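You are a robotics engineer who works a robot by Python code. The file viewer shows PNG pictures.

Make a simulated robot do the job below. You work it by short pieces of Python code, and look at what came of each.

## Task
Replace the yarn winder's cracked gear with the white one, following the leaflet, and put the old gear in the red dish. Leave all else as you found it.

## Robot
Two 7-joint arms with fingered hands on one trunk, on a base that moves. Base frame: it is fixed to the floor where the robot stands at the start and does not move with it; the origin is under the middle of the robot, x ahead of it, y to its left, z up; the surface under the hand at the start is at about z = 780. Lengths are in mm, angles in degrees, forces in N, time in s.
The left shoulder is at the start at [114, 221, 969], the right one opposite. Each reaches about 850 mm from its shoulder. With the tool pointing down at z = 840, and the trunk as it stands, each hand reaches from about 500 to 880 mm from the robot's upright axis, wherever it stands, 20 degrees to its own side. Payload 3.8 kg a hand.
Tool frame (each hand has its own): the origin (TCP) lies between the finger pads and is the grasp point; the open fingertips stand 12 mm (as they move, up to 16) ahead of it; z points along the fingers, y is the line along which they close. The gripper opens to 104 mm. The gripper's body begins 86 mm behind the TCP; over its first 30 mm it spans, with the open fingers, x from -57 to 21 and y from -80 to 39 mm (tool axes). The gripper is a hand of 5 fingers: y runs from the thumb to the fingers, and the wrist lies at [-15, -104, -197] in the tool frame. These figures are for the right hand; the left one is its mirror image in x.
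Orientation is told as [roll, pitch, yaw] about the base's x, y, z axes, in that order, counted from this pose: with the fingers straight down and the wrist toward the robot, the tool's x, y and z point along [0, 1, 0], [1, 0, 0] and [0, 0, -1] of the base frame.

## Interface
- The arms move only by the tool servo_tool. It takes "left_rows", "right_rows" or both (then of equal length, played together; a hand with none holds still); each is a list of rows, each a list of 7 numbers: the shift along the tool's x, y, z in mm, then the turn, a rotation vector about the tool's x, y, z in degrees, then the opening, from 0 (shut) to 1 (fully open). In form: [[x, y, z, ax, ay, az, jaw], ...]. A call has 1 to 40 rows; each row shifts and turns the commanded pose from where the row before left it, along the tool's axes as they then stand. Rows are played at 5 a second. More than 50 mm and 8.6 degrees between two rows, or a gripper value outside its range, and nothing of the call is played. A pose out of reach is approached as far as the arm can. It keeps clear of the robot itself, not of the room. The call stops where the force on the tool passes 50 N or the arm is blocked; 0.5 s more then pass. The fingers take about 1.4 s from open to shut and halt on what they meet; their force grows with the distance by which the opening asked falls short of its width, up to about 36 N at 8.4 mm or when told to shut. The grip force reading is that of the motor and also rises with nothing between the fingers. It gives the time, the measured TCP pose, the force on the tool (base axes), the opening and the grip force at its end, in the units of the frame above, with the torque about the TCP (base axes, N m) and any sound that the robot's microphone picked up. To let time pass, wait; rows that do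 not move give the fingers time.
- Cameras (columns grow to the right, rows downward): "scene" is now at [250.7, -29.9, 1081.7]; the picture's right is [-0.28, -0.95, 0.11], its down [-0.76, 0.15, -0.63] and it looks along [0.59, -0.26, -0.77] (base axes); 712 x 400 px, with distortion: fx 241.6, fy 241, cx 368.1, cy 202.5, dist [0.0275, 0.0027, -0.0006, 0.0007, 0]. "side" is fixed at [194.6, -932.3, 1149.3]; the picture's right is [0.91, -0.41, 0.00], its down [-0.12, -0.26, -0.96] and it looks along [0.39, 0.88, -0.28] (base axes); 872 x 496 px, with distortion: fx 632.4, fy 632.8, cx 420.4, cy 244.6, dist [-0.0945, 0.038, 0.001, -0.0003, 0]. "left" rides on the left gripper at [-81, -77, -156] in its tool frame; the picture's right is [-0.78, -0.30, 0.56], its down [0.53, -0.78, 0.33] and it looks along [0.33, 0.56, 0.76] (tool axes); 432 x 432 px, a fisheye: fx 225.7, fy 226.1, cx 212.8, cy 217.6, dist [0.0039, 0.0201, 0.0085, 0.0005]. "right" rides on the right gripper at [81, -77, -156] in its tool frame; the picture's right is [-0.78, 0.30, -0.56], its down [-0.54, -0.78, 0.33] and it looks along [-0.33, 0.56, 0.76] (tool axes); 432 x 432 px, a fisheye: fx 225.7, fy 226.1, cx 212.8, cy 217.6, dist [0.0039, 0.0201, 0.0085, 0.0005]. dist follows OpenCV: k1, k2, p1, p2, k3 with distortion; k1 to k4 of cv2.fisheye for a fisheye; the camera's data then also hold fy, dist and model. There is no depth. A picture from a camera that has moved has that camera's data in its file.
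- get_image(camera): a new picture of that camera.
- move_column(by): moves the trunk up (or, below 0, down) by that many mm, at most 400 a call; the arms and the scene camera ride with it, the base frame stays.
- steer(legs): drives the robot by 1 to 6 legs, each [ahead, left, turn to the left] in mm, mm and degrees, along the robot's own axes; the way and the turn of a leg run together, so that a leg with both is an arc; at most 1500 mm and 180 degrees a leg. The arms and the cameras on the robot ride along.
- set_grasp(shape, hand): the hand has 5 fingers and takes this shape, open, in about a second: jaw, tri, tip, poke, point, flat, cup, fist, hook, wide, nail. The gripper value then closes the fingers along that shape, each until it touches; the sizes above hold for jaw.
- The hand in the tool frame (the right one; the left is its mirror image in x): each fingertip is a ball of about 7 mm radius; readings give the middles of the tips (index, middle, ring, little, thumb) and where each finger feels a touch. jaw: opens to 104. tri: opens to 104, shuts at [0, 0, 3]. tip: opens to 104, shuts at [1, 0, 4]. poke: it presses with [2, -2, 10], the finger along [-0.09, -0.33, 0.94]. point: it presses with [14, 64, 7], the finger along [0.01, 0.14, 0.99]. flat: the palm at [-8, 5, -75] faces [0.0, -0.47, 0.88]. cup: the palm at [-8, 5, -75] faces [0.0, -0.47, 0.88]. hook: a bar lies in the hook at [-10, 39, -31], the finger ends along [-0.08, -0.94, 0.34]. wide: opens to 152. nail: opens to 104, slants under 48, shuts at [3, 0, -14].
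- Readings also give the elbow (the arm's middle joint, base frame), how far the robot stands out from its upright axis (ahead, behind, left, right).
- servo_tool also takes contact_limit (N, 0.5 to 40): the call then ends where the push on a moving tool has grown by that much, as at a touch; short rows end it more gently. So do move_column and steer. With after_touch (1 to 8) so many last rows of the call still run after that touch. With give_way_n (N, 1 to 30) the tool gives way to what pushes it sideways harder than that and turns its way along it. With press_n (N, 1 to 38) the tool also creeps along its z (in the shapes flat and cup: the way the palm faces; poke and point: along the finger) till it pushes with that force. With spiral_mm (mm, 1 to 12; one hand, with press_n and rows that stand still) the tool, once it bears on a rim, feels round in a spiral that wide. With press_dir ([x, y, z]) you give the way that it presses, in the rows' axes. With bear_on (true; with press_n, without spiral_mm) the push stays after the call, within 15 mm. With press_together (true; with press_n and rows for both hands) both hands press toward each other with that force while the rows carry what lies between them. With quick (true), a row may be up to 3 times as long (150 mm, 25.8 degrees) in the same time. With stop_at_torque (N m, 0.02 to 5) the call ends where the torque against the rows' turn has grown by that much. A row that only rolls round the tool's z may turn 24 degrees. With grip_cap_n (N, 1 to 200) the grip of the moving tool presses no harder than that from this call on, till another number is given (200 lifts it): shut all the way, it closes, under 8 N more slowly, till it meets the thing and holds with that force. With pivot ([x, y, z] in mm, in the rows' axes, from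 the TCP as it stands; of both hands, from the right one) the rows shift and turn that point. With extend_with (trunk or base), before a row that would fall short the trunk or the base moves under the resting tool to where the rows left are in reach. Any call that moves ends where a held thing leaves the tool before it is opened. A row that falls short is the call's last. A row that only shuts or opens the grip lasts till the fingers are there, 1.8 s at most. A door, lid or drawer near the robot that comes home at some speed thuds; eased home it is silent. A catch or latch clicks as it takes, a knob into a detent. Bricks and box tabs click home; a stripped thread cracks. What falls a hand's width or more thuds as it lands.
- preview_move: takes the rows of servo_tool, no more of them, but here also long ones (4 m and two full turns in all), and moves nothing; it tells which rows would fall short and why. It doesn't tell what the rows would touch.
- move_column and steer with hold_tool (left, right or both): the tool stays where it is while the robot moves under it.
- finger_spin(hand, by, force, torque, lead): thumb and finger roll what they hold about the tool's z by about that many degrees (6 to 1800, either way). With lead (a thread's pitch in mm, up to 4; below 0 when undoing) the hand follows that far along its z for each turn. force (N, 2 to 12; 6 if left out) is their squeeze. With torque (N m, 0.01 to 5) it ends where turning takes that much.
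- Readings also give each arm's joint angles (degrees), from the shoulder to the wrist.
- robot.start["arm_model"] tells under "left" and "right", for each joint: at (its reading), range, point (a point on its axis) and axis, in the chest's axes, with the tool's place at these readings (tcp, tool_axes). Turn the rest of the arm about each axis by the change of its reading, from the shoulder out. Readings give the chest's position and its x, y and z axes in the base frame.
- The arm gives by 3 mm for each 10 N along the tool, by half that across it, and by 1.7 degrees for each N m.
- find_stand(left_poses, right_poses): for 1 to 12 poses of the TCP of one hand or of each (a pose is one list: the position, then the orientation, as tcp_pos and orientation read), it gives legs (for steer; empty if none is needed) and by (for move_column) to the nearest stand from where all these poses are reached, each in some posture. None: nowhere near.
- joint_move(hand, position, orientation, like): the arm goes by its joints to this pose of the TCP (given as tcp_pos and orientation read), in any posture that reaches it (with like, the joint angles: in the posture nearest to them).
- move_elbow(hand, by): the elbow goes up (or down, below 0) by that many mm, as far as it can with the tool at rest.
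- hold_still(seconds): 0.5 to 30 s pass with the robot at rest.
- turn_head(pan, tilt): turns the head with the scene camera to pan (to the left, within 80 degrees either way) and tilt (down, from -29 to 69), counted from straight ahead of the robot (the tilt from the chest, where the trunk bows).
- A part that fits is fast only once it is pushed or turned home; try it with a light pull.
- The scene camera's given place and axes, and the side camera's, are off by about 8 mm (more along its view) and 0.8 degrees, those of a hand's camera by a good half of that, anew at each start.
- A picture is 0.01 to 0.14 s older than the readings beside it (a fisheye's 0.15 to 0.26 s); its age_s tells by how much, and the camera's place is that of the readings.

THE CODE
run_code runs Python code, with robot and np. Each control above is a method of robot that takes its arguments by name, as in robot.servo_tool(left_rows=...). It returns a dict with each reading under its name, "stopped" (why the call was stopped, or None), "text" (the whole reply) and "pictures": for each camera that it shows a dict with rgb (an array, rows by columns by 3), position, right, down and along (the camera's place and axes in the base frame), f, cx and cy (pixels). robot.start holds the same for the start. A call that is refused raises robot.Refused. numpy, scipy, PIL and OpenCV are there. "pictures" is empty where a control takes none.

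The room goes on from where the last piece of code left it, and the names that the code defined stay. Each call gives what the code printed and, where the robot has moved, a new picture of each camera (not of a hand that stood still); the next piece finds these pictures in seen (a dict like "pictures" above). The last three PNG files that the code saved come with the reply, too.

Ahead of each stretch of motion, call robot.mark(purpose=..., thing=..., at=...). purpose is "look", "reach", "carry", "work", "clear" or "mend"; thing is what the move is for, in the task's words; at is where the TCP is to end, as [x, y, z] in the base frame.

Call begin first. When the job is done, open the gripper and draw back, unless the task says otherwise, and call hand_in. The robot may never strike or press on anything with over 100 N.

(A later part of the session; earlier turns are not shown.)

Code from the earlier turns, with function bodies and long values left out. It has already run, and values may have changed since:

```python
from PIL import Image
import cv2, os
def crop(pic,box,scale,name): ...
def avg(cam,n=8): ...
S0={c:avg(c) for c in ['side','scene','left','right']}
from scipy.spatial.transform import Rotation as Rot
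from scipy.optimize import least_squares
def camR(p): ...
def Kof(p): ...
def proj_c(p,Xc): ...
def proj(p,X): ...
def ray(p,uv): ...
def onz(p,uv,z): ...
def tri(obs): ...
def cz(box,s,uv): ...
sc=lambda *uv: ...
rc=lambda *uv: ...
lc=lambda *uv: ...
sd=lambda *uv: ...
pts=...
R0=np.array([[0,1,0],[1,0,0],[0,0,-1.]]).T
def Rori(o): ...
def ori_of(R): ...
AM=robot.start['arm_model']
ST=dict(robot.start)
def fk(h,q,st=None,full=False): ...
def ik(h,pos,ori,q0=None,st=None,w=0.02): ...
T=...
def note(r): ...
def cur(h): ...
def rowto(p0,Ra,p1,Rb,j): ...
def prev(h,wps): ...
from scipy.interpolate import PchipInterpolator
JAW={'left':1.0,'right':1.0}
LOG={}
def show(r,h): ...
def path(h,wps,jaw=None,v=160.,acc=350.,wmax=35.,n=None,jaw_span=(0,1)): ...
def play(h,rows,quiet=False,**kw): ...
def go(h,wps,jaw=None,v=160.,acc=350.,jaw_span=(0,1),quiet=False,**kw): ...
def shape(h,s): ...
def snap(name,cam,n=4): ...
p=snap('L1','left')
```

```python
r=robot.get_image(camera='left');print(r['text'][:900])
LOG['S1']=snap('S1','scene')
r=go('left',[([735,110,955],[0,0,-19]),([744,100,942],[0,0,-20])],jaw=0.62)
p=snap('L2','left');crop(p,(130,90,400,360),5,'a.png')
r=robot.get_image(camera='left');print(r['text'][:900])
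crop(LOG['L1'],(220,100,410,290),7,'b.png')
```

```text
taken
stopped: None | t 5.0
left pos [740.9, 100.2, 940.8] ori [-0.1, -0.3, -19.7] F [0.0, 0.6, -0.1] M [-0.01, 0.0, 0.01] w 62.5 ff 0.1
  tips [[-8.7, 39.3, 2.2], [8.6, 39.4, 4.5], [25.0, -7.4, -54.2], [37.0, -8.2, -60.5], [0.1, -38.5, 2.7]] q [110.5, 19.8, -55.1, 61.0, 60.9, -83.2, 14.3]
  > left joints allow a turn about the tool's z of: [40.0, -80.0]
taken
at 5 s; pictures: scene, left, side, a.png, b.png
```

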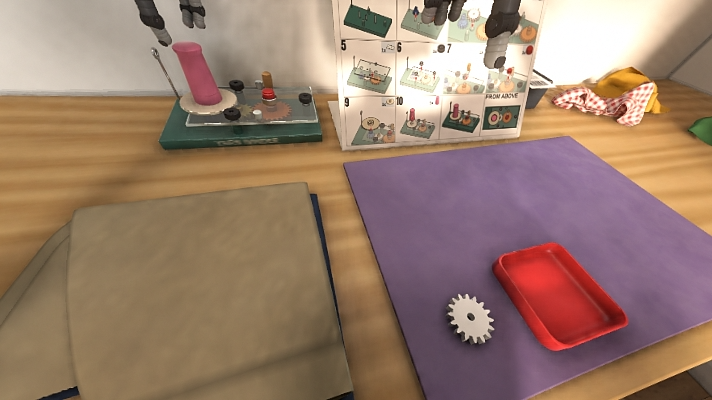

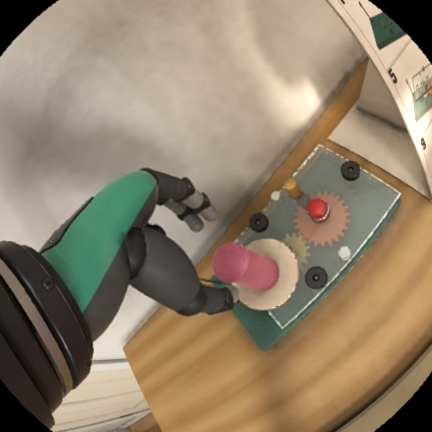

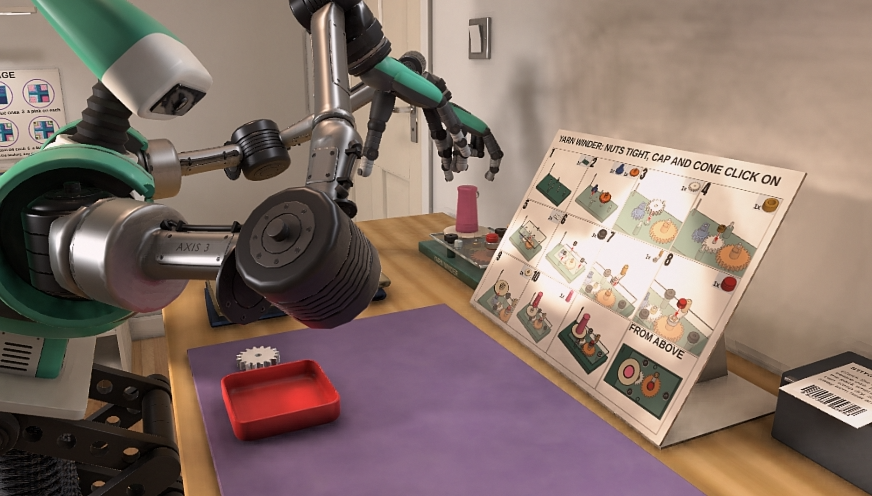

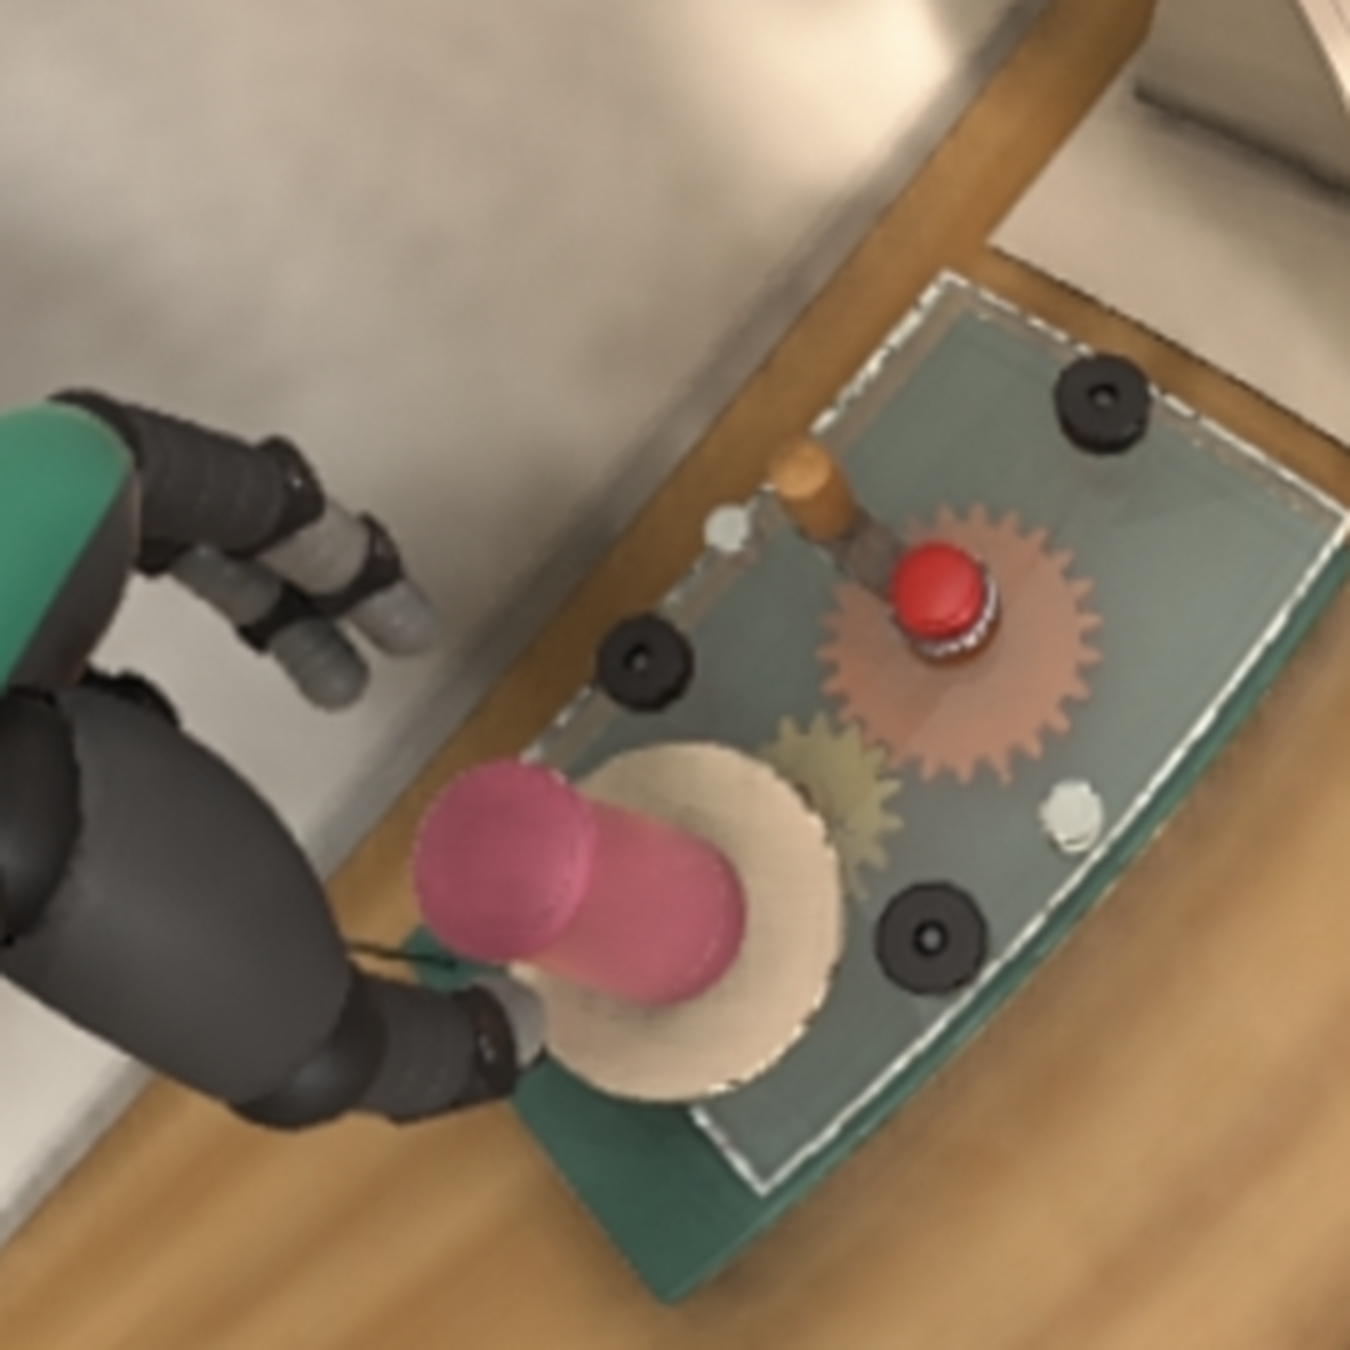

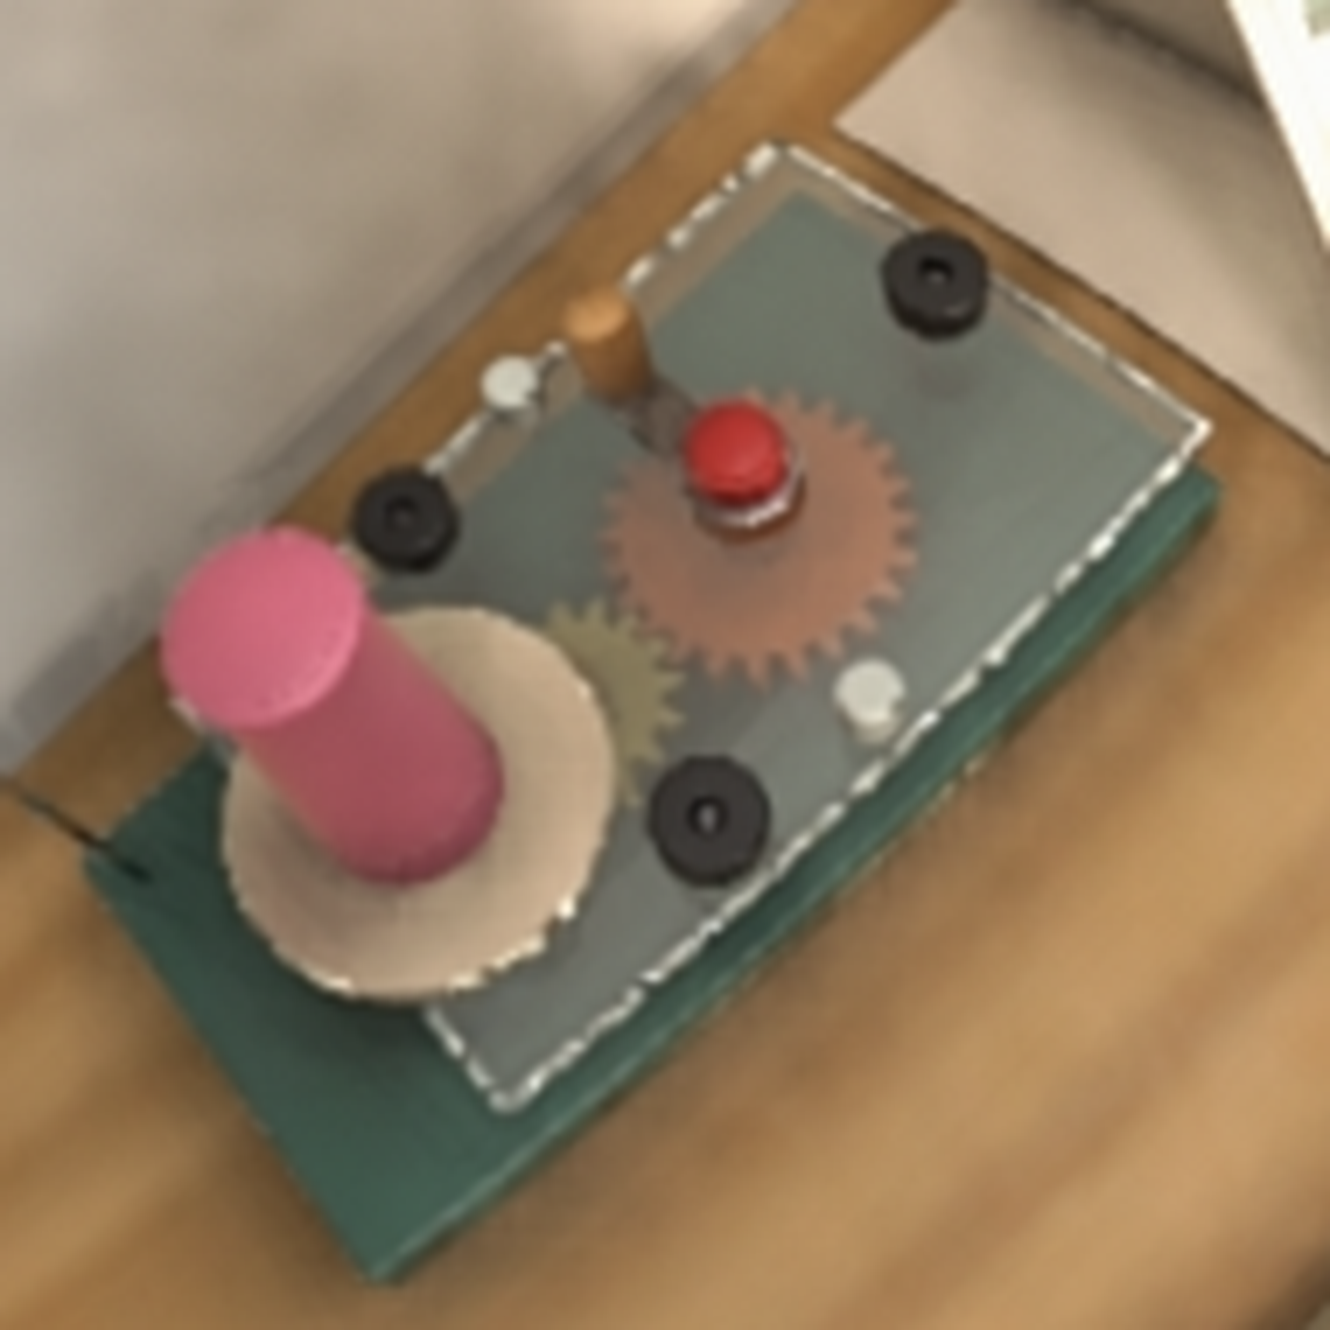

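```python
for k in ['0left','L1','L2','0right']:
    p=LOG[k];h=p['cam'];st=p['st'];R=Rori(st[h+'_orientation']);t=np.array(st[h+'_tcp_pos'])
    print(k,R.T@(p['position']-t),np.round(Rot.from_matrix(R.T@camR(p)).as_rotvec(degrees=True),2).tolist(),st['robot x, y, heading'],st['chest position'])
r=robot.preview_move(left_rows=[[0,0,0,0,0,0,.62]]);print(r['text'])
p=LOG['L2'];st=p['st'];R=Rori(st['left_orientation']);t=np.array(st['left_tcp_pos'])
def overlay(p,box,s,name,pts=(),circ=(),lines=(),gam=1.0):
    im=Image.fromarray(p['rgb']).crop(box);im=np.array(im.resize((int(im.width*s),int(im.height*s)),Image.BICUBIC))
    if gam!=1: im=(255*(im/255.)**gam).astype(np.uint8)
    f=lambda X:((proj(p,X)-box[:2]+.5)*s-.5)
    for X in pts:
        u=f(X)[0];cv2.drawMarker(im,(int(round(u[0])),int(round(u[1]))),(0,255,255),cv2.MARKER_CROSS,12,1)
    for c,rad in circ:
        a=np.linspace(0,2*np.pi,48,endpoint=False)
        for u in f(np.array(c)+rad*np.c_[np.cos(a),np.sin(a),0*a]): cv2.circle(im,(int(round(u[0])),int(round(u[1]))),1,(0,255,0),-1)
    for L in lines:
        u=f(np.linspace(L[0],L[1],20));cv2.polylines(im,[np.round(u).astype(np.int32)],False,(255,255,0),1)
    Image.fromarray(im).save(name)
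def ballring(p,c,rad):
    d=c-p['position'];d/=np.linalg.norm(d);a=np.cross(d,[0,0,1.]);a/=np.linalg.norm(a);b=np.cross(d,a)
    return [c+rad*(a*np.cos(x)+b*np.sin(x)) for x in np.linspace(0,2*np.pi,12,endpoint=False)]
tips=[t+R@np.array(st['left_fingertips'][i]) for i in (0,1,4)]
overlay(p,(160,180,270,330),9,'a.png',pts=sum([ballring(p,c,7) for c in tips],[])+tips,gam=.7)
```

```text
0left [ -83.   -77.3 -156.6] [-38.64, -38.56, -143.59] [-2.6, -1.0, -0.0] [77.2, 0.5, 983.3]
L1 [ -81.7  -76.7 -156.3] [-38.8, -38.56, -143.68] [-2.6, -1.0, -0.0] [76.7, 0.2, 985.9]
L2 [ -81.9  -75.1 -156.5] [-38.67, -38.51, -143.69] [-2.6, -1.0, -0.0] [76.7, 0.2, 985.9]
0right [  81.9  -76.8 -157. ] [-38.48, 38.56, 143.68] [-2.6, -1.0, -0.0] [77.2, 0.5, 983.3]
every row is in reach
left fingertips at the last pose, as now bent (base frame): [[777.0, 78.0, 939.0], [783.0, 95.0, 938.0], [745.0, 126.0, 997.0], [748.0, 138.0, 1003.0], [707.0, 113.0, 938.0]]
at 5 s; pictures: scene, side, a.png
```

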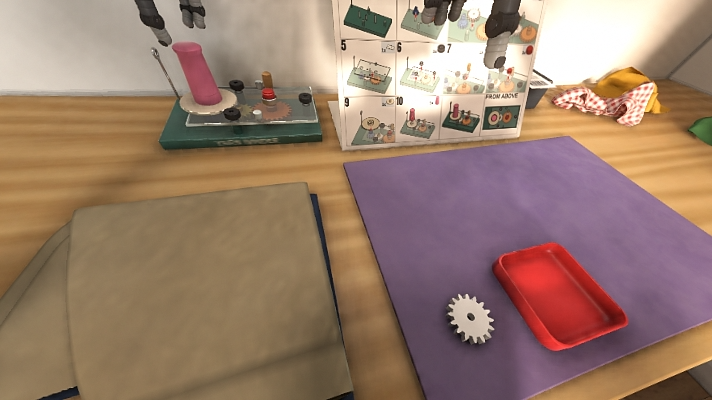

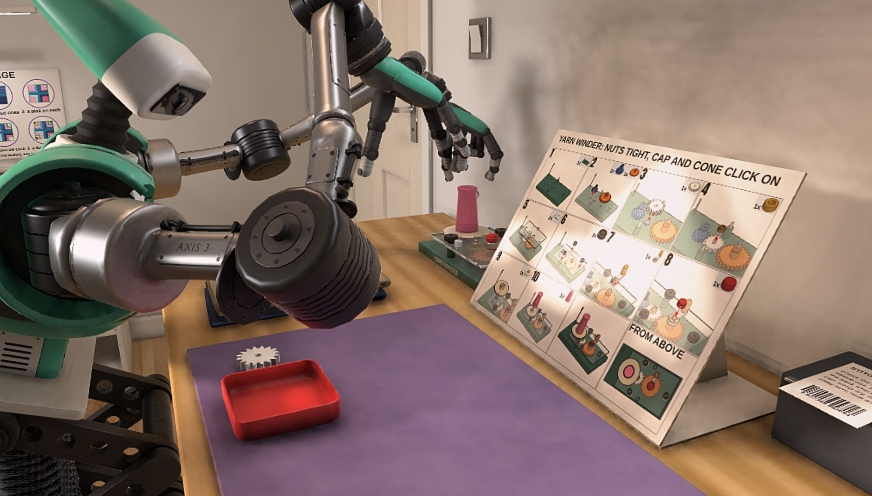

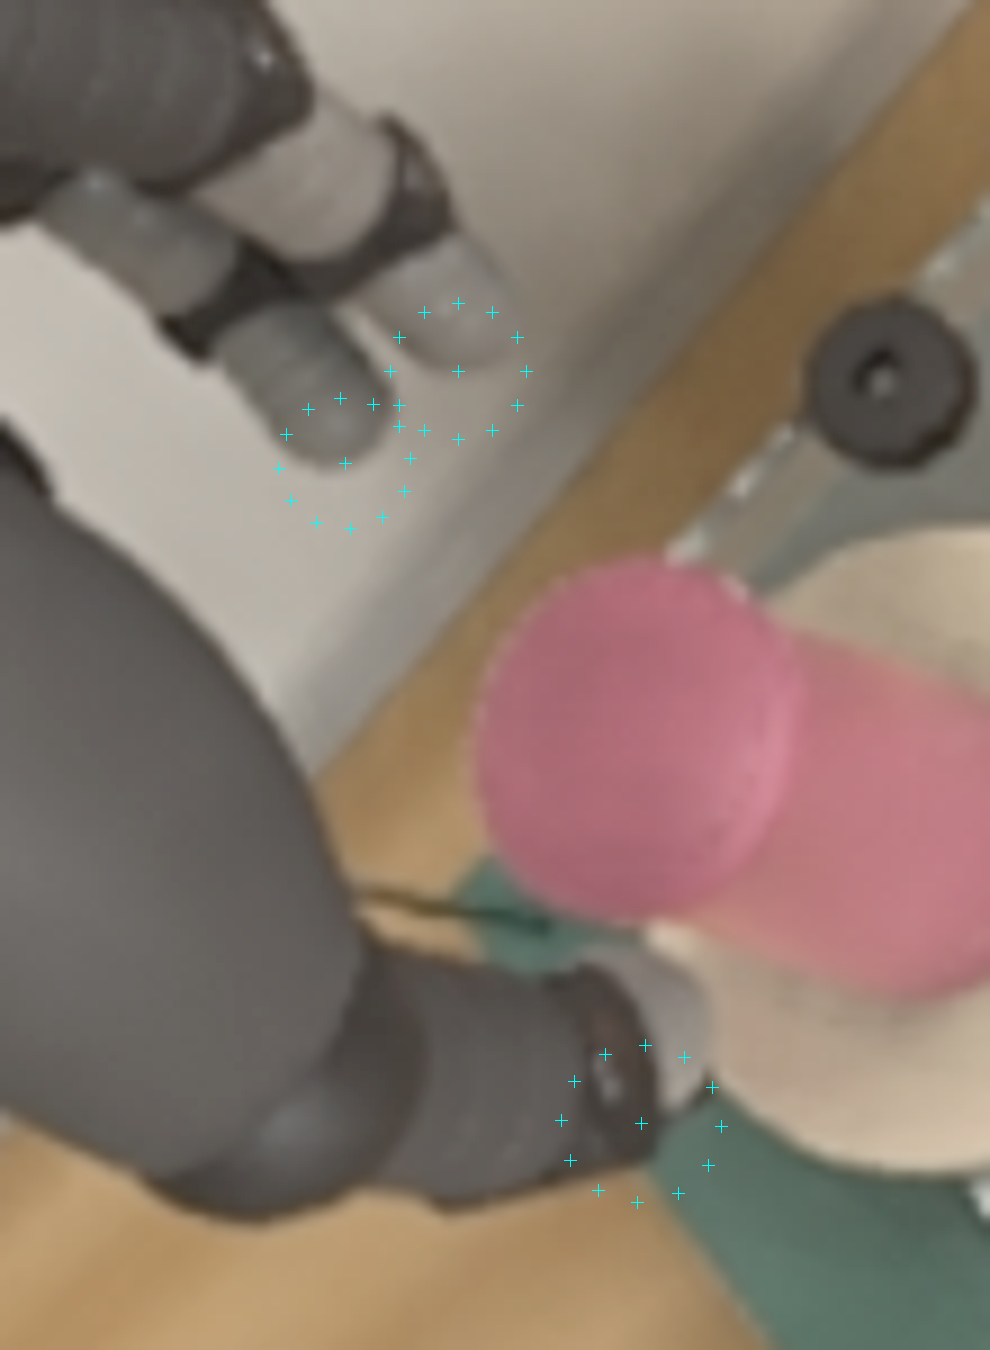

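```python
import re,ast,time
def ptips(h,rows):
    t=robot.preview_move(**{h+'_rows':rows})['text']
    return np.array(ast.literal_eval(re.search(r'\(base frame\): (\[\[.*\]\])',t).group(1)))
def startpose(h,n=3):
    j=JAW[h];out=[]
    for k in range(n):
        d=(k-(n-1)/2)/n
        a=ptips(h,[[d,d,d,0,0,0,j]]);b=ptips(h,[[d,d,d,0,0,180,j]]);c=ptips(h,[[d,d,d,180,0,0,j]]);e=ptips(h,[[d,d,d,0,180,0,j]])
        out.append(((a+b+c+e)/4).mean(0))
    return np.mean(out,0)
t0=time.time()
np.set_printoptions(precision=2)
print(startpose('left'),startpose('left'),time.time()-t0)
print(startpose('right'),ST['right_tcp_pos'])
a=ptips('left',[[0,0,1000,0,0,0,.62]])-ptips('left',[[0,0,0,0,0,0,.62]]);print(a.mean(0))
a=ptips('left',[[0,1000,0,0,0,0,.62]])-ptips('left',[[0,0,0,0,0,0,.62]]);print(a.mean(0))
```

```text
[743.35  99.88 941.67] [743.35  99.88 941.67] 7.093775749206543
[ 496.33 -202.67 1019.  ] [497.0, -202.2, 1018.3]
[    4.8    -3.  -1000. ]
[ 940.8 -339.     5.2]
at 5 s; pictures: scene, side
```

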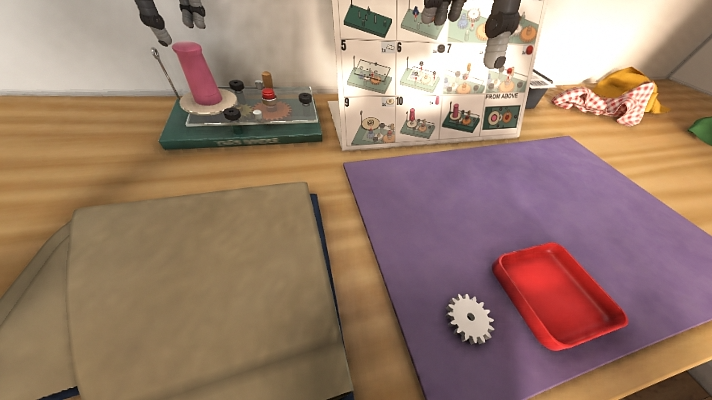

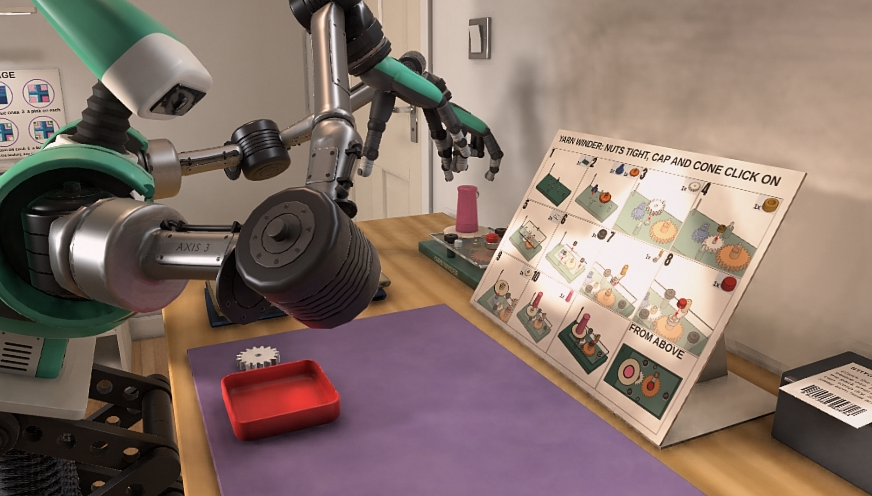

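```python
def cmdpose(h):
    j=JAW[h]
    a=ptips(h,[[0,0,0,0,0,0,j]])
    z=(ptips(h,[[0,0,3000,0,0,0,j]])-a).mean(0);y=(ptips(h,[[0,3000,0,0,0,0,j]])-a).mean(0)
    z/=np.linalg.norm(z);y-=z*(y@z);y/=np.linalg.norm(y);R=np.array([np.cross(y,z),y,z]).T
    b=ptips(h,[[0,0,0,0,0,180,j]]);c=ptips(h,[[0,0,0,180,0,0,j]]);e=ptips(h,[[0,0,0,0,180,0,j]])
    return ((a+b+c+e)/4).mean(0),R
cur=cmdpose
OBS=[]  # (picture, point, uv, sigma)
def add(name,box,s,d,sig=.5):
    for k,uv in d.items(): OBS.append((name,k,np.array(cz(box,s,uv[:2])),uv[2] if len(uv)>2 else sig))
for k,o in pts.items():
    if k in('guide','baseFLb'): continue
    for p,uv in o: OBS.append(('0'+p['cam'],k,np.array(uv),.6))
OBS+= [('0scene','white',np.array((472.5,316)),.6),('0right','white',np.array((88,391.5)),.6),('0side','white',np.array((258,354.)),.8),
 ('0side','leafTL',np.array((559,129.5)),.8),('0right','leafTL',np.array((235.5,67.5)),.8),
 ('0side','leafBL',np.array((470.5,302)),1.),('0right','leafBL',np.array((132,199.)),1.),('0scene','leafBL',np.array((342.5,148)),1.),
 ('0side','leafBR',np.array((660.5,446)),1.),('0scene','leafBR',np.array((520,136.)),1.),
 ('0scene','matTL',np.array((343.3,160.8)),.7),('0right','matTL',np.array((118.3,212.8)),.7),('0side','matTL',np.array((444,304.5)),1.)]
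add('L2',(130,90),5,dict(conetop=(503,861),cap=(937,590),handle=(801,468),nutF=(932,938),nutB=(641,661),nutR=(1104,395),knobF=(1071,814),knobB=(728,528),covBR=(947,272),covFL=(764,1190),baseFL=(667,1303,.8),stand=(988,243)))
add('L1',(220,100),7,dict(conetop=(263,626),cap=(737,447),handle=(597,318),nutF=(708,815),nutB=(403,513),nutR=(936,271),knobF=(869,689),knobB=(509,381),covBR=(775,142),covFR=(1208,425),covFL=(505,1108),baseFL=(377,1275,.8),baseFR=(1220,487,.8),stand=(832,124)))
add('0left',(260,60),7,dict(stand=(793,190)))
TIPOBS=[('left',LOG['L2']['st']['left_fingertips'][0],cz((160,180),9,(455,312)),1.2),('left',LOG['L2']['st']['left_fingertips'][1],cz((160,180),9,(330,410)),1.2),('left',LOG['L2']['st']['left_fingertips'][4],cz((160,180),9,(635,1030)),3.)]
MOUNT={'left':(np.array([-81.6,-76.7,-156.4]),Rot.from_rotvec([-38.67,-38.55,-143.66],degrees=True).as_matrix()),
       'right':(np.array([81.6,-76.7,-156.4]),Rot.from_rotvec([-38.67,38.55,143.66],degrees=True).as_matrix())}
CAMS=['left','right','scene','side'];CORR={c:np.zeros(6) for c in CAMS};PICC={};PT={};KNOWN={}
def corr(p,c,d=np.zeros(6)):
    q=dict(p);R=camR(p);q['position']=p['position']+R@c[:3]+d[:3]
    R=Rot.from_rotvec(np.radians(d[3:])).as_matrix()@R@Rot.from_rotvec(np.radians(c[3:])).as_matrix();q['right'],q['down'],q['along']=R.T;return q
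def C(name): p=LOG[name];return corr(p,CORR[p['cam']],PICC.get(name,np.zeros(6)))
def toolcam(h,c=None):
    p=dict(LOG['0'+h]);t,R=MOUNT[h];p['position']=t;p['right'],p['down'],p['along']=R.T;return corr(p,CORR[h] if c is None else c)
def BA(verbose=True):
    names=sorted({o[0] for o in OBS});keys=sorted({o[1] for o in OBS})
    for k in keys:
        if k not in PT: PT[k]=tri([(C(o[0]),o[2]) for o in OBS if o[1]==k])[0]
    x0=np.r_[np.concatenate([CORR[c] for c in CAMS]),np.concatenate([PICC.get(n,np.zeros(6)) for n in names]),np.concatenate([PT[k] for k in keys])]
    by={n:[o for o in OBS if o[0]==n] for n in names}
    def unpack(x):
        return dict(zip(CAMS,x[:24].reshape(4,6))),dict(zip(names,x[24:24+6*len(names)].reshape(-1,6))),dict(zip(keys,x[24+6*len(names):].reshape(-1,3)))
    def f(x):
        c,d,X=unpack(x);res=[]
        for n in names:
            p=corr(LOG[n],c[LOG[n]['cam']],d[n]);o=by[n]
            res.append(((proj(p,np.array([X[a[1]] for a in o]))-np.array([a[2] for a in o]))/np.array([a[3] for a in o])[:,None]).ravel())
            res.append(d[n]/np.array([.6,.6,.6,.08,.08,.08]))
        for h,t,uv,s in TIPOBS: res.append((proj(toolcam(h,c[h]),np.array(t))[0]-uv)/s)
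        for k in CAMS: res.append(c[k]/(np.array([3.5,3.5,4,.5,.5,.5]) if k in('left','right') else np.array([6,6,9,.7,.7,.7])))
        for k,(v,s) in KNOWN.items():
            if k in X: res.append((X[k]-v)/np.array(s))
        res.append([(X['nutF'][2]-X['nutB'][2])/.3,(X['nutF'][2]-X['nutR'][2])/.3,(X['knobF'][2]-X['knobB'][2])/.3,(X['covFL'][2]-X['covFR'][2])/.5,(X['covBR'][2]-X['covFR'][2])/.5])
        return np.concatenate(res)
    r=least_squares(f,x0,loss='soft_l1',f_scale=1.5);c,d,X=unpack(r.x);CORR.update(c);PICC.update(d);PT.update(X)
    cov=np.linalg.inv(r.jac.T@r.jac);_,_,SD=unpack(np.sqrt(np.diag(cov)))
    if verbose:
        print('cost',r.cost,'n',len(r.fun)-len(x0))
        for k in CAMS: print(k,CORR[k])
        for n in names: print(n,PICC[n],'rms',round(float(np.sqrt(np.mean([np.sum((proj(C(n),PT[o[1]])[0]-o[2])**2) for o in by[n]]))),2))
        for k in keys: print(k,PT[k],SD[k])
        for h,t,uv,s in TIPOBS: print('tip',h,proj(toolcam(h),np.array(t))[0]-uv)
KNOWN['matTL']=(np.array([590,-117,782.]),[100,100,3]);KNOWN['leafBL']=(np.array([630,-120,781.]),[100,100,3]);KNOWN['stand']=(np.array([820,-120,782.]),[100,100,3])
BA()
```

```text
cost 18.798927148457278 n 123
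left [-0.65  4.58  2.2  -0.05  0.34 -0.24]
right [ 1.97  2.19 -0.36 -0.37  0.13  0.2 ]
scene [-0.86 -1.69  8.97  0.55 -0.02 -0.1 ]
side [-2.02  3.25  0.81  0.12 -0.34  0.43]
0left [ 0.02  0.04  0.1  -0.01 -0.02  0.01] rms 0.36
0right [-0.03 -0.07  0.02 -0.    0.   -0.01] rms 0.37
0scene [ 0.03 -0.   -0.02 -0.   -0.01  0.  ] rms 0.43
0side [-0.02  0.   -0.03  0.    0.01  0.  ] rms 0.41
L1 [-0.28 -0.14 -0.02 -0.02  0.02 -0.02] rms 0.33
L2 [ 0.28  0.17 -0.16  0.02 -0.01  0.01] rms 0.32
baseFL [674.3  175.95 798.69] [2.11 1.41 2.66]
baseFR [666.28 -89.19 798.02] [2.21 1.54 2.77]
cap [736.33  -2.28 849.48] [1.93 1.16 2.16]
conetop [739.7  98.7 917.2] [1.93 1.06 2.11]
covBR [800.21 -86.81 827.36] [2.41 1.49 2.33]
covFL [675.84 127.69 827.38] [1.88 1.2  2.3 ]
covFR [669.6  -83.05 827.43] [1.99 1.44 2.31]
handle [775.43  -3.62 864.65] [2.24 1.22 2.42]
knobB [795.13  14.69 841.56] [2.26 1.2  2.29]
knobF [680.95  18.01 841.56] [1.85 1.14 2.29]
leafBL [ 631.26 -123.21  782.35] [2.26 1.95 2.13]
leafBR [ 618.76 -542.67  782.43] [3.25 3.83 3.01]
leafTL [ 778.75 -128.33 1042.74] [3.29 2.07 2.22]
matTL [ 590.41 -115.53  783.73] [2.09 1.71 2.13]
nutB [790.16  55.43 841.11] [2.21 1.18 2.27]
nutF [686.9   58.61 841.08] [1.84 1.1  2.26]
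nutR [734.95 -69.42 841.08] [2.07 1.35 2.26]
stand [ 821.8  -128.85  781.93] [2.67 2.6  2.78]
white [ 292.29 -198.01  797.02] [2.29 2.65 2.96]
tip left [-0.54 -0.06]
tip left [ 0.61 -0.46]
tip left [-0.08  3.97]
at 5 s; pictures: none, as the robot has not moved
```

```python
cx_,cy_=PT['conetop'][:2]
ci=[(PT['conetop'],16.5),([cx_,cy_,839],40),([cx_,cy_,839],19),(PT['cap'],9.5),(PT['nutF'],11),(PT['nutB'],11),(PT['nutR'],11),(PT['knobF'],6),(PT['knobB'],6),(PT['handle'],6.5),([*PT['cap'][:2],812],37),([738.5,57,812],23)]
overlay(C('L2'),(200,130,410,350),6,'a.png',circ=ci)
overlay(C('0scene'),(160,30,330,150),8,'b.png',circ=ci)
overlay(C('0side'),(410,170,520,300),10,'c.png',circ=ci)
```

```text
at 5 s; pictures: a.png, b.png, c.png
```

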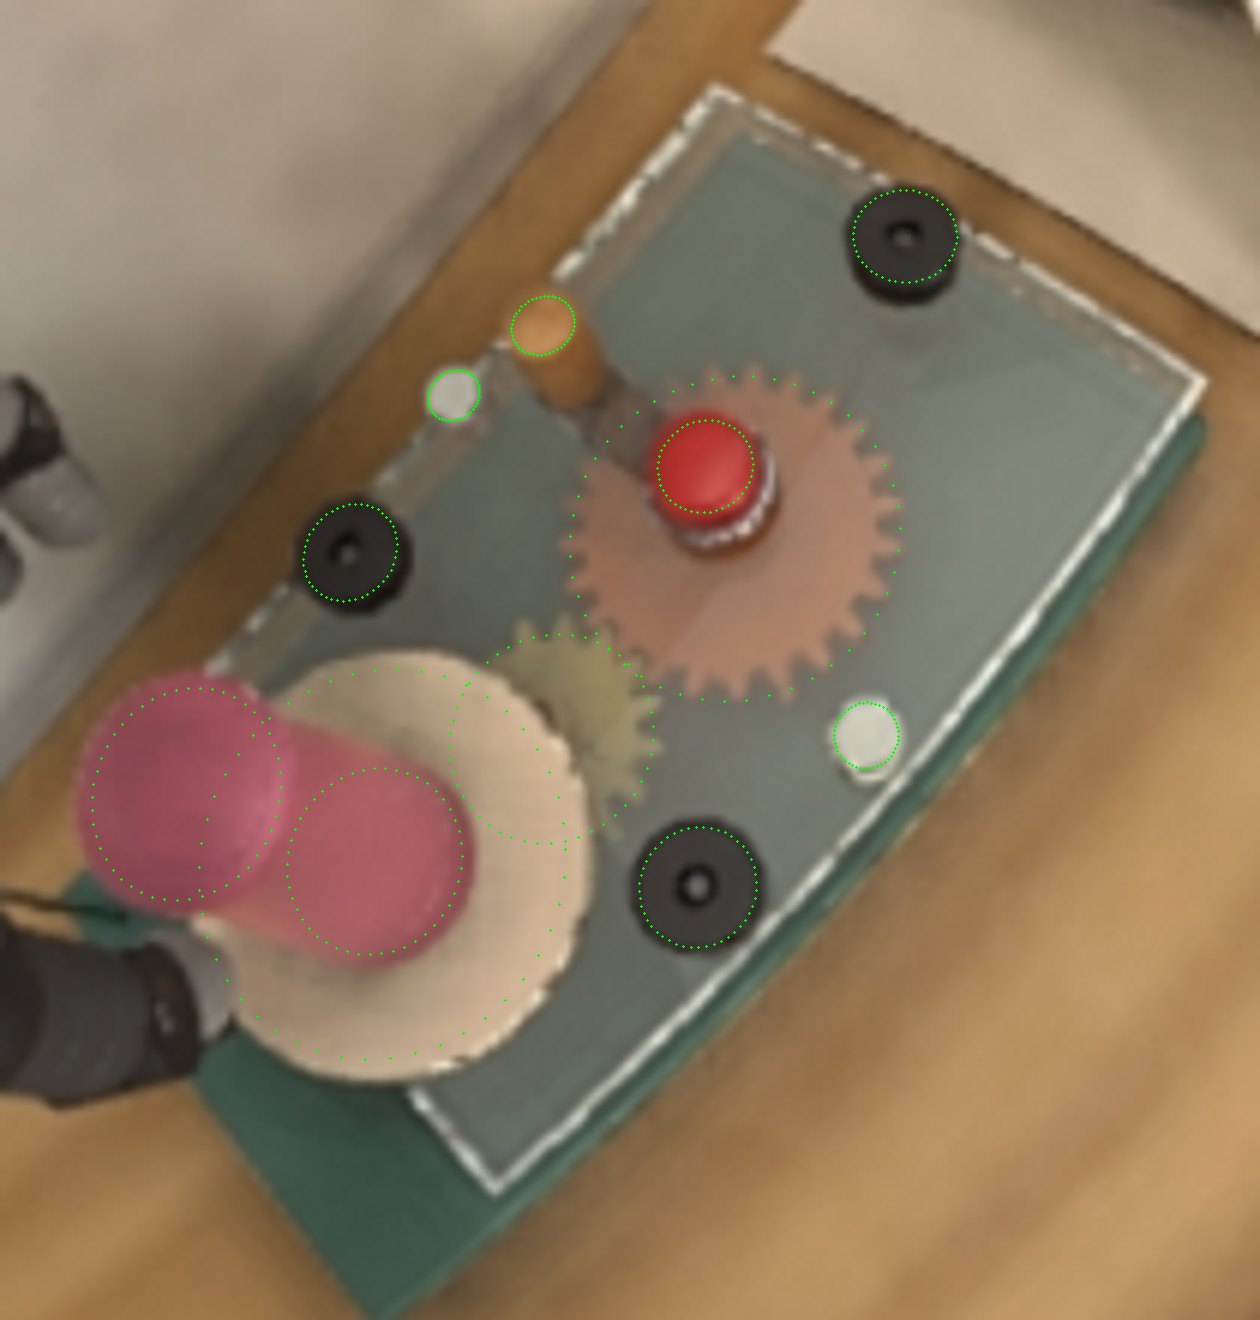

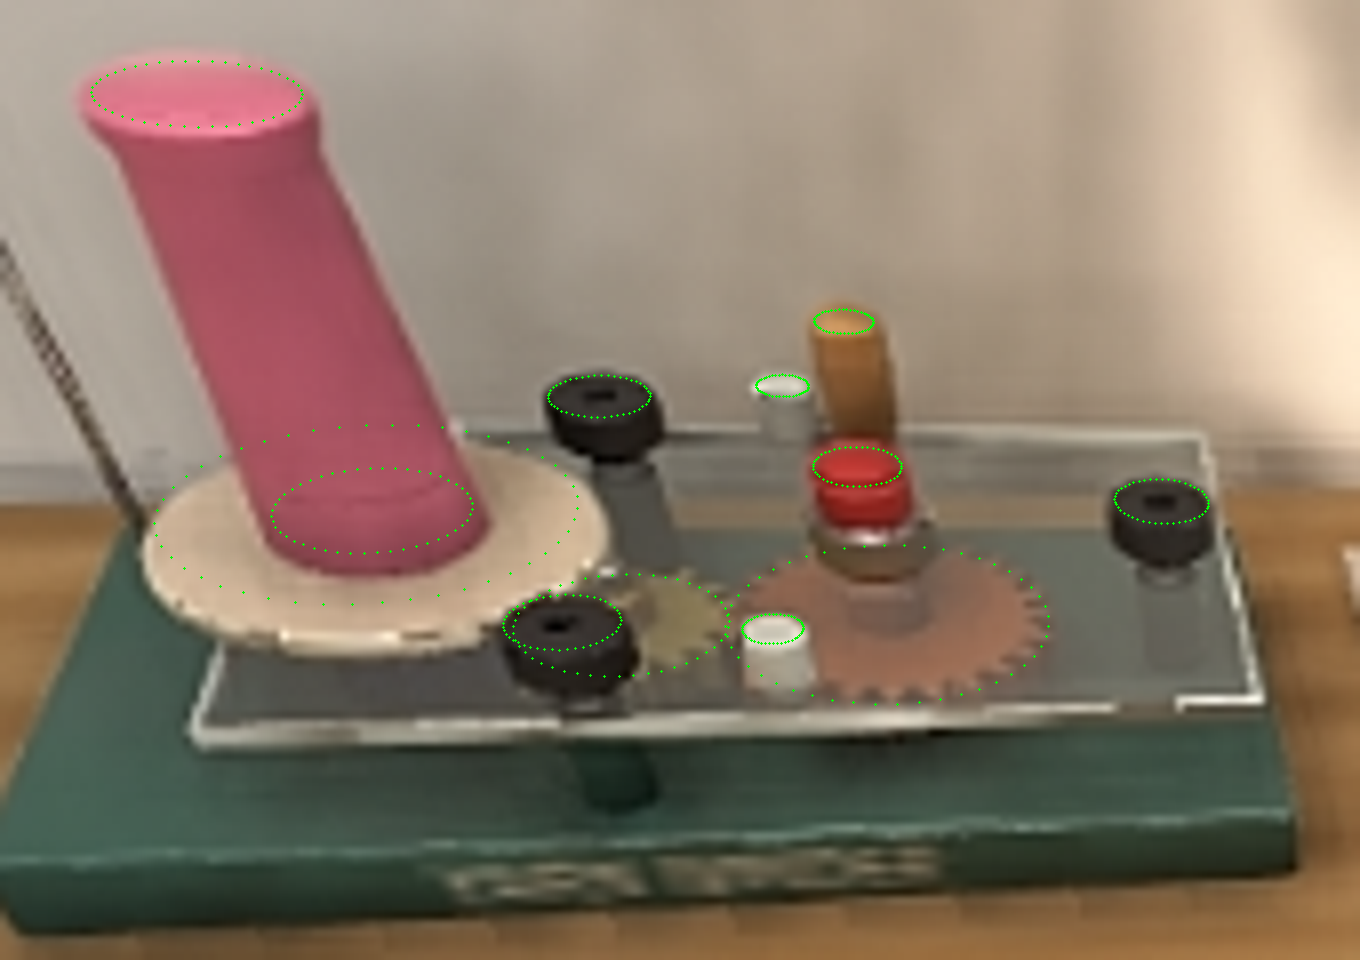

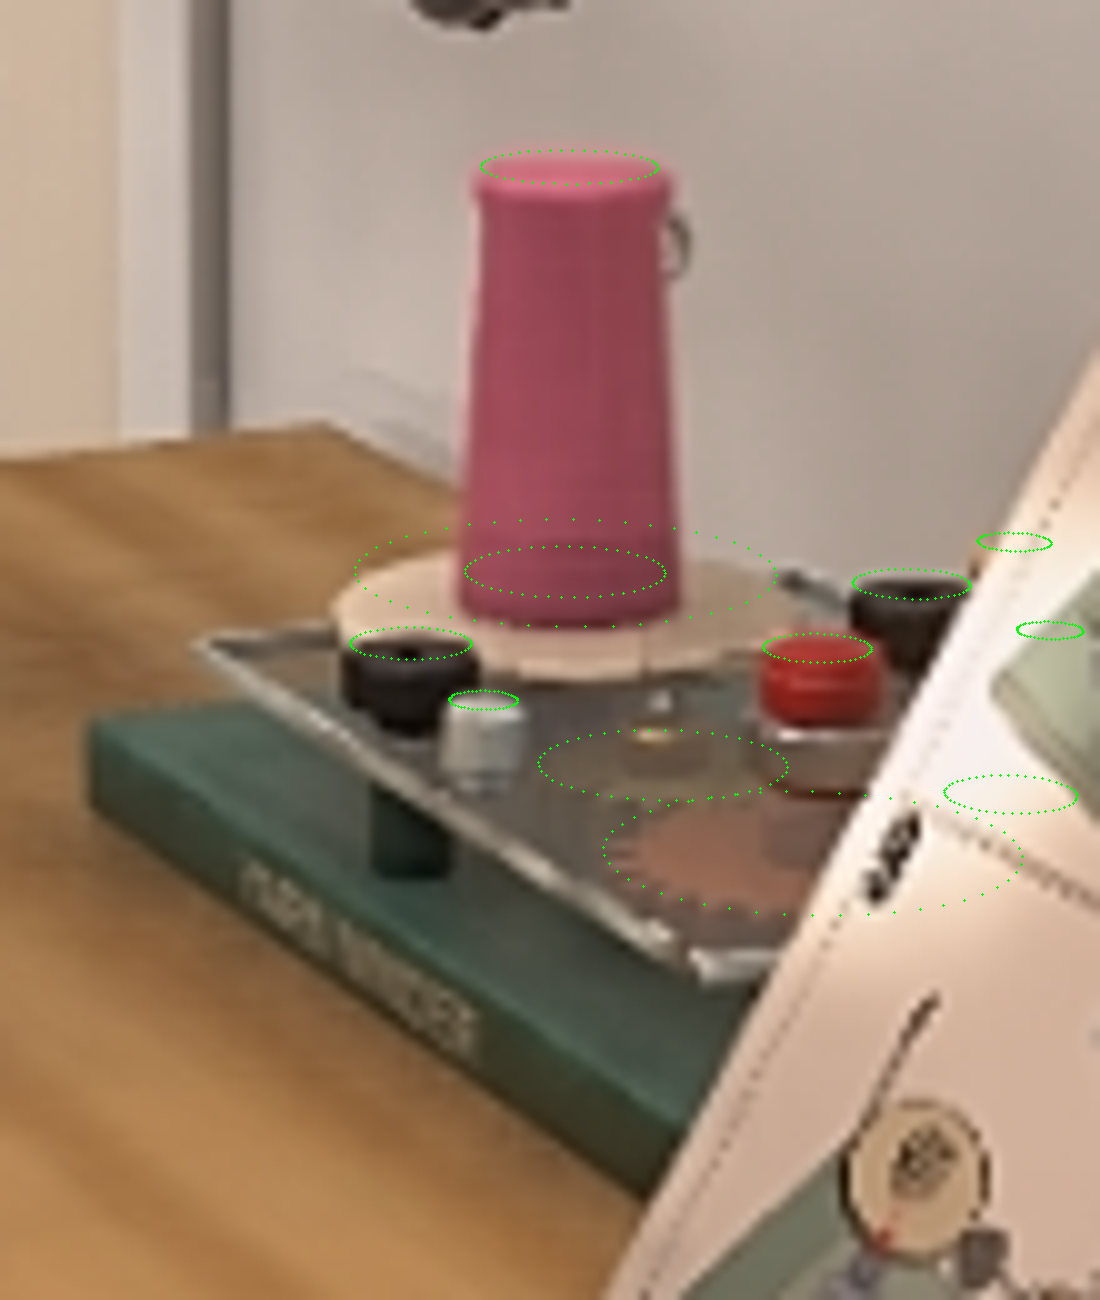

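```python
def still(h,jaw,n=1,**kw): return play(h,[[0,0,0,0,0,0,jaw]]*n,**kw)
def tcpcam(p):
    h=p['cam'];t,R=MOUNT[h];Rt=camR(p)@R.T;return p['position']-Rt@t,ori_of(Rt)
POSE={}
r=go('left',[([740.2,98.8,925],[0,0,-20]),([739.7,98.7,903],[0,0,-20])],jaw=0.5,v=80,jaw_span=(.4,1))
r=still('left',0.0,grip_cap_n=20)
POSE['cone']=cur('left');print(POSE['cone'][0],ori_of(POSE['cone'][1]))
p=snap('L3','left');print(tcpcam(p));crop(p,(130,130,400,400),5,'a.png')
```

```text
Traceback (most recent call last):
  File "code7", line 41, in go
    return play(h,path(h,wps,jaw,v,acc,jaw_span=jaw_span),quiet,**kw)
                  ~~~~^^^^^^^^^^^^^^^^^^^^^^^^^^^^^^^^^^^
  File "code7", line 18, in path
    p0,Ra=cur(h)
          ~~~^^^
  File "code11", line 5, in cmdpose
    z=(ptips(h,[[0,0,3000,0,0,0,j]])-a).mean(0);y=(ptips(h,[[0,3000,0,0,0,0,j]])-a).mean(0)
       ~~~~~^^^^^^^^^^^^^^^^^^^^^^^^
  File "code10", line 4, in ptips
    t=robot.preview_move(**{h+'_rows':rows})['text']
      ~~~~~~~~~~~~~~~~~~^^^^^^^^^^^^^^^^^^^^
Refused: 3000 is not a number from -1500 to 1500
at 5 s; pictures: scene, side
```

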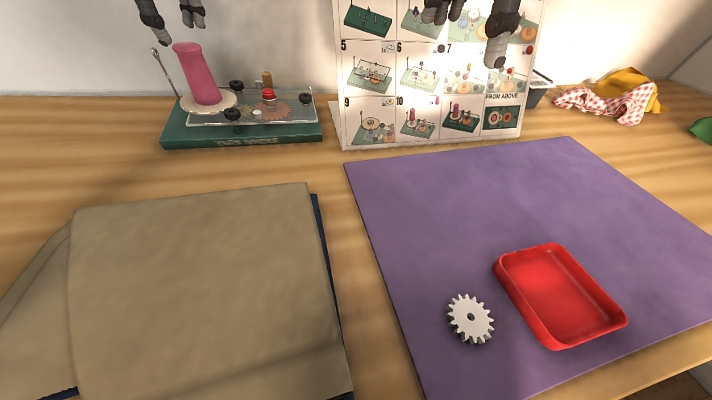

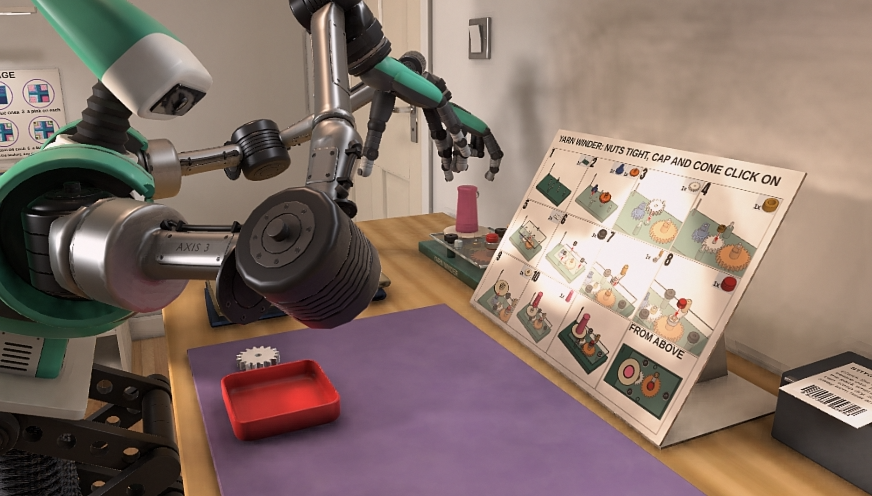

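```python
def cmdpose(h):
    j=JAW[h]
    a=ptips(h,[[0,0,0,0,0,0,j]])
    z=(ptips(h,[[0,0,1400,0,0,0,j]])-a).mean(0);y=(ptips(h,[[0,1400,0,0,0,0,j]])-a).mean(0)
    z/=np.linalg.norm(z);y-=z*(y@z);y/=np.linalg.norm(y);R=np.array([np.cross(y,z),y,z]).T
    b=ptips(h,[[0,0,0,0,0,180,j]]);c=ptips(h,[[0,0,0,180,0,0,j]]);e=ptips(h,[[0,0,0,0,180,0,j]])
    p=((a+b+c+e)/4).mean(0)
    assert np.linalg.norm(p-np.array(ST[h+'_tcp_pos']))<20
    return p,R
cur=cmdpose
r=go('left',[([740.2,98.8,925],[0,0,-20]),([739.7,98.7,903],[0,0,-20])],jaw=0.5,v=80,jaw_span=(.4,1))
r=still('left',0.0,grip_cap_n=20)
POSE['cone']=cur('left');print(POSE['cone'][0],ori_of(POSE['cone'][1]))
p=snap('L3','left');print(tcpcam(p));crop(p,(130,130,400,400),5,'a.png')
```

```text
stopped: None | t 6.3
left pos [740.4, 96.7, 903.8] ori [-0.2, 0.2, -20.1] F [0.3, 0.2, -0.7] M [0.0, 0.0, -0.04] w 49.9 ff 0.0
  tips [[-8.3, 31.4, 3.6], [8.6, 32.0, 3.3], [24.8, -7.6, -55.1], [35.6, -8.6, -61.9], [-0.2, -32.1, 2.8]] q [108.3, 22.4, -58.3, 65.1, 62.4, -80.4, 16.3]
  > left joints allow a turn about the tool's z of: [50.0, -80.0]
stopped: None | t 8.1
left pos [740.3, 96.7, 903.9] ori [-0.2, 0.2, -20.1] F [-0.4, -0.2, -0.9] M [-0.01, 0.03, 0.01] w 27.6 ff 14.5
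  tips [[-7.6, 19.6, 3.6], [9.1, 20.2, 3.9], [25.2, -6.8, -59.9], [35.9, -6.9, -65.8], [0.0, -23.2, 3.0]] q [108.3, 22.4, -58.3, 65.1, 62.4, -80.4, 16.2]
  > left_mean force: [0.04, 0.04, 0.21]
  > left_touch: [[-5.9, 15.1, 4.1], [7.4, 16.0, 4.1], -, -, [0.9, -18.0, 2.4]]
  > right_mean force: [-0.08, -0.07, -0.07]
  > left joints allow a turn about the tool's z of: [50.0, -80.0]
[739.75  98.6  903.  ] [  0.01   0.01 -20.01]
(array([740.35,  97.89, 903.51]), array([ -0.1 ,   0.18, -20.15]))
at 8 s; pictures: scene, left, side, a.png
```

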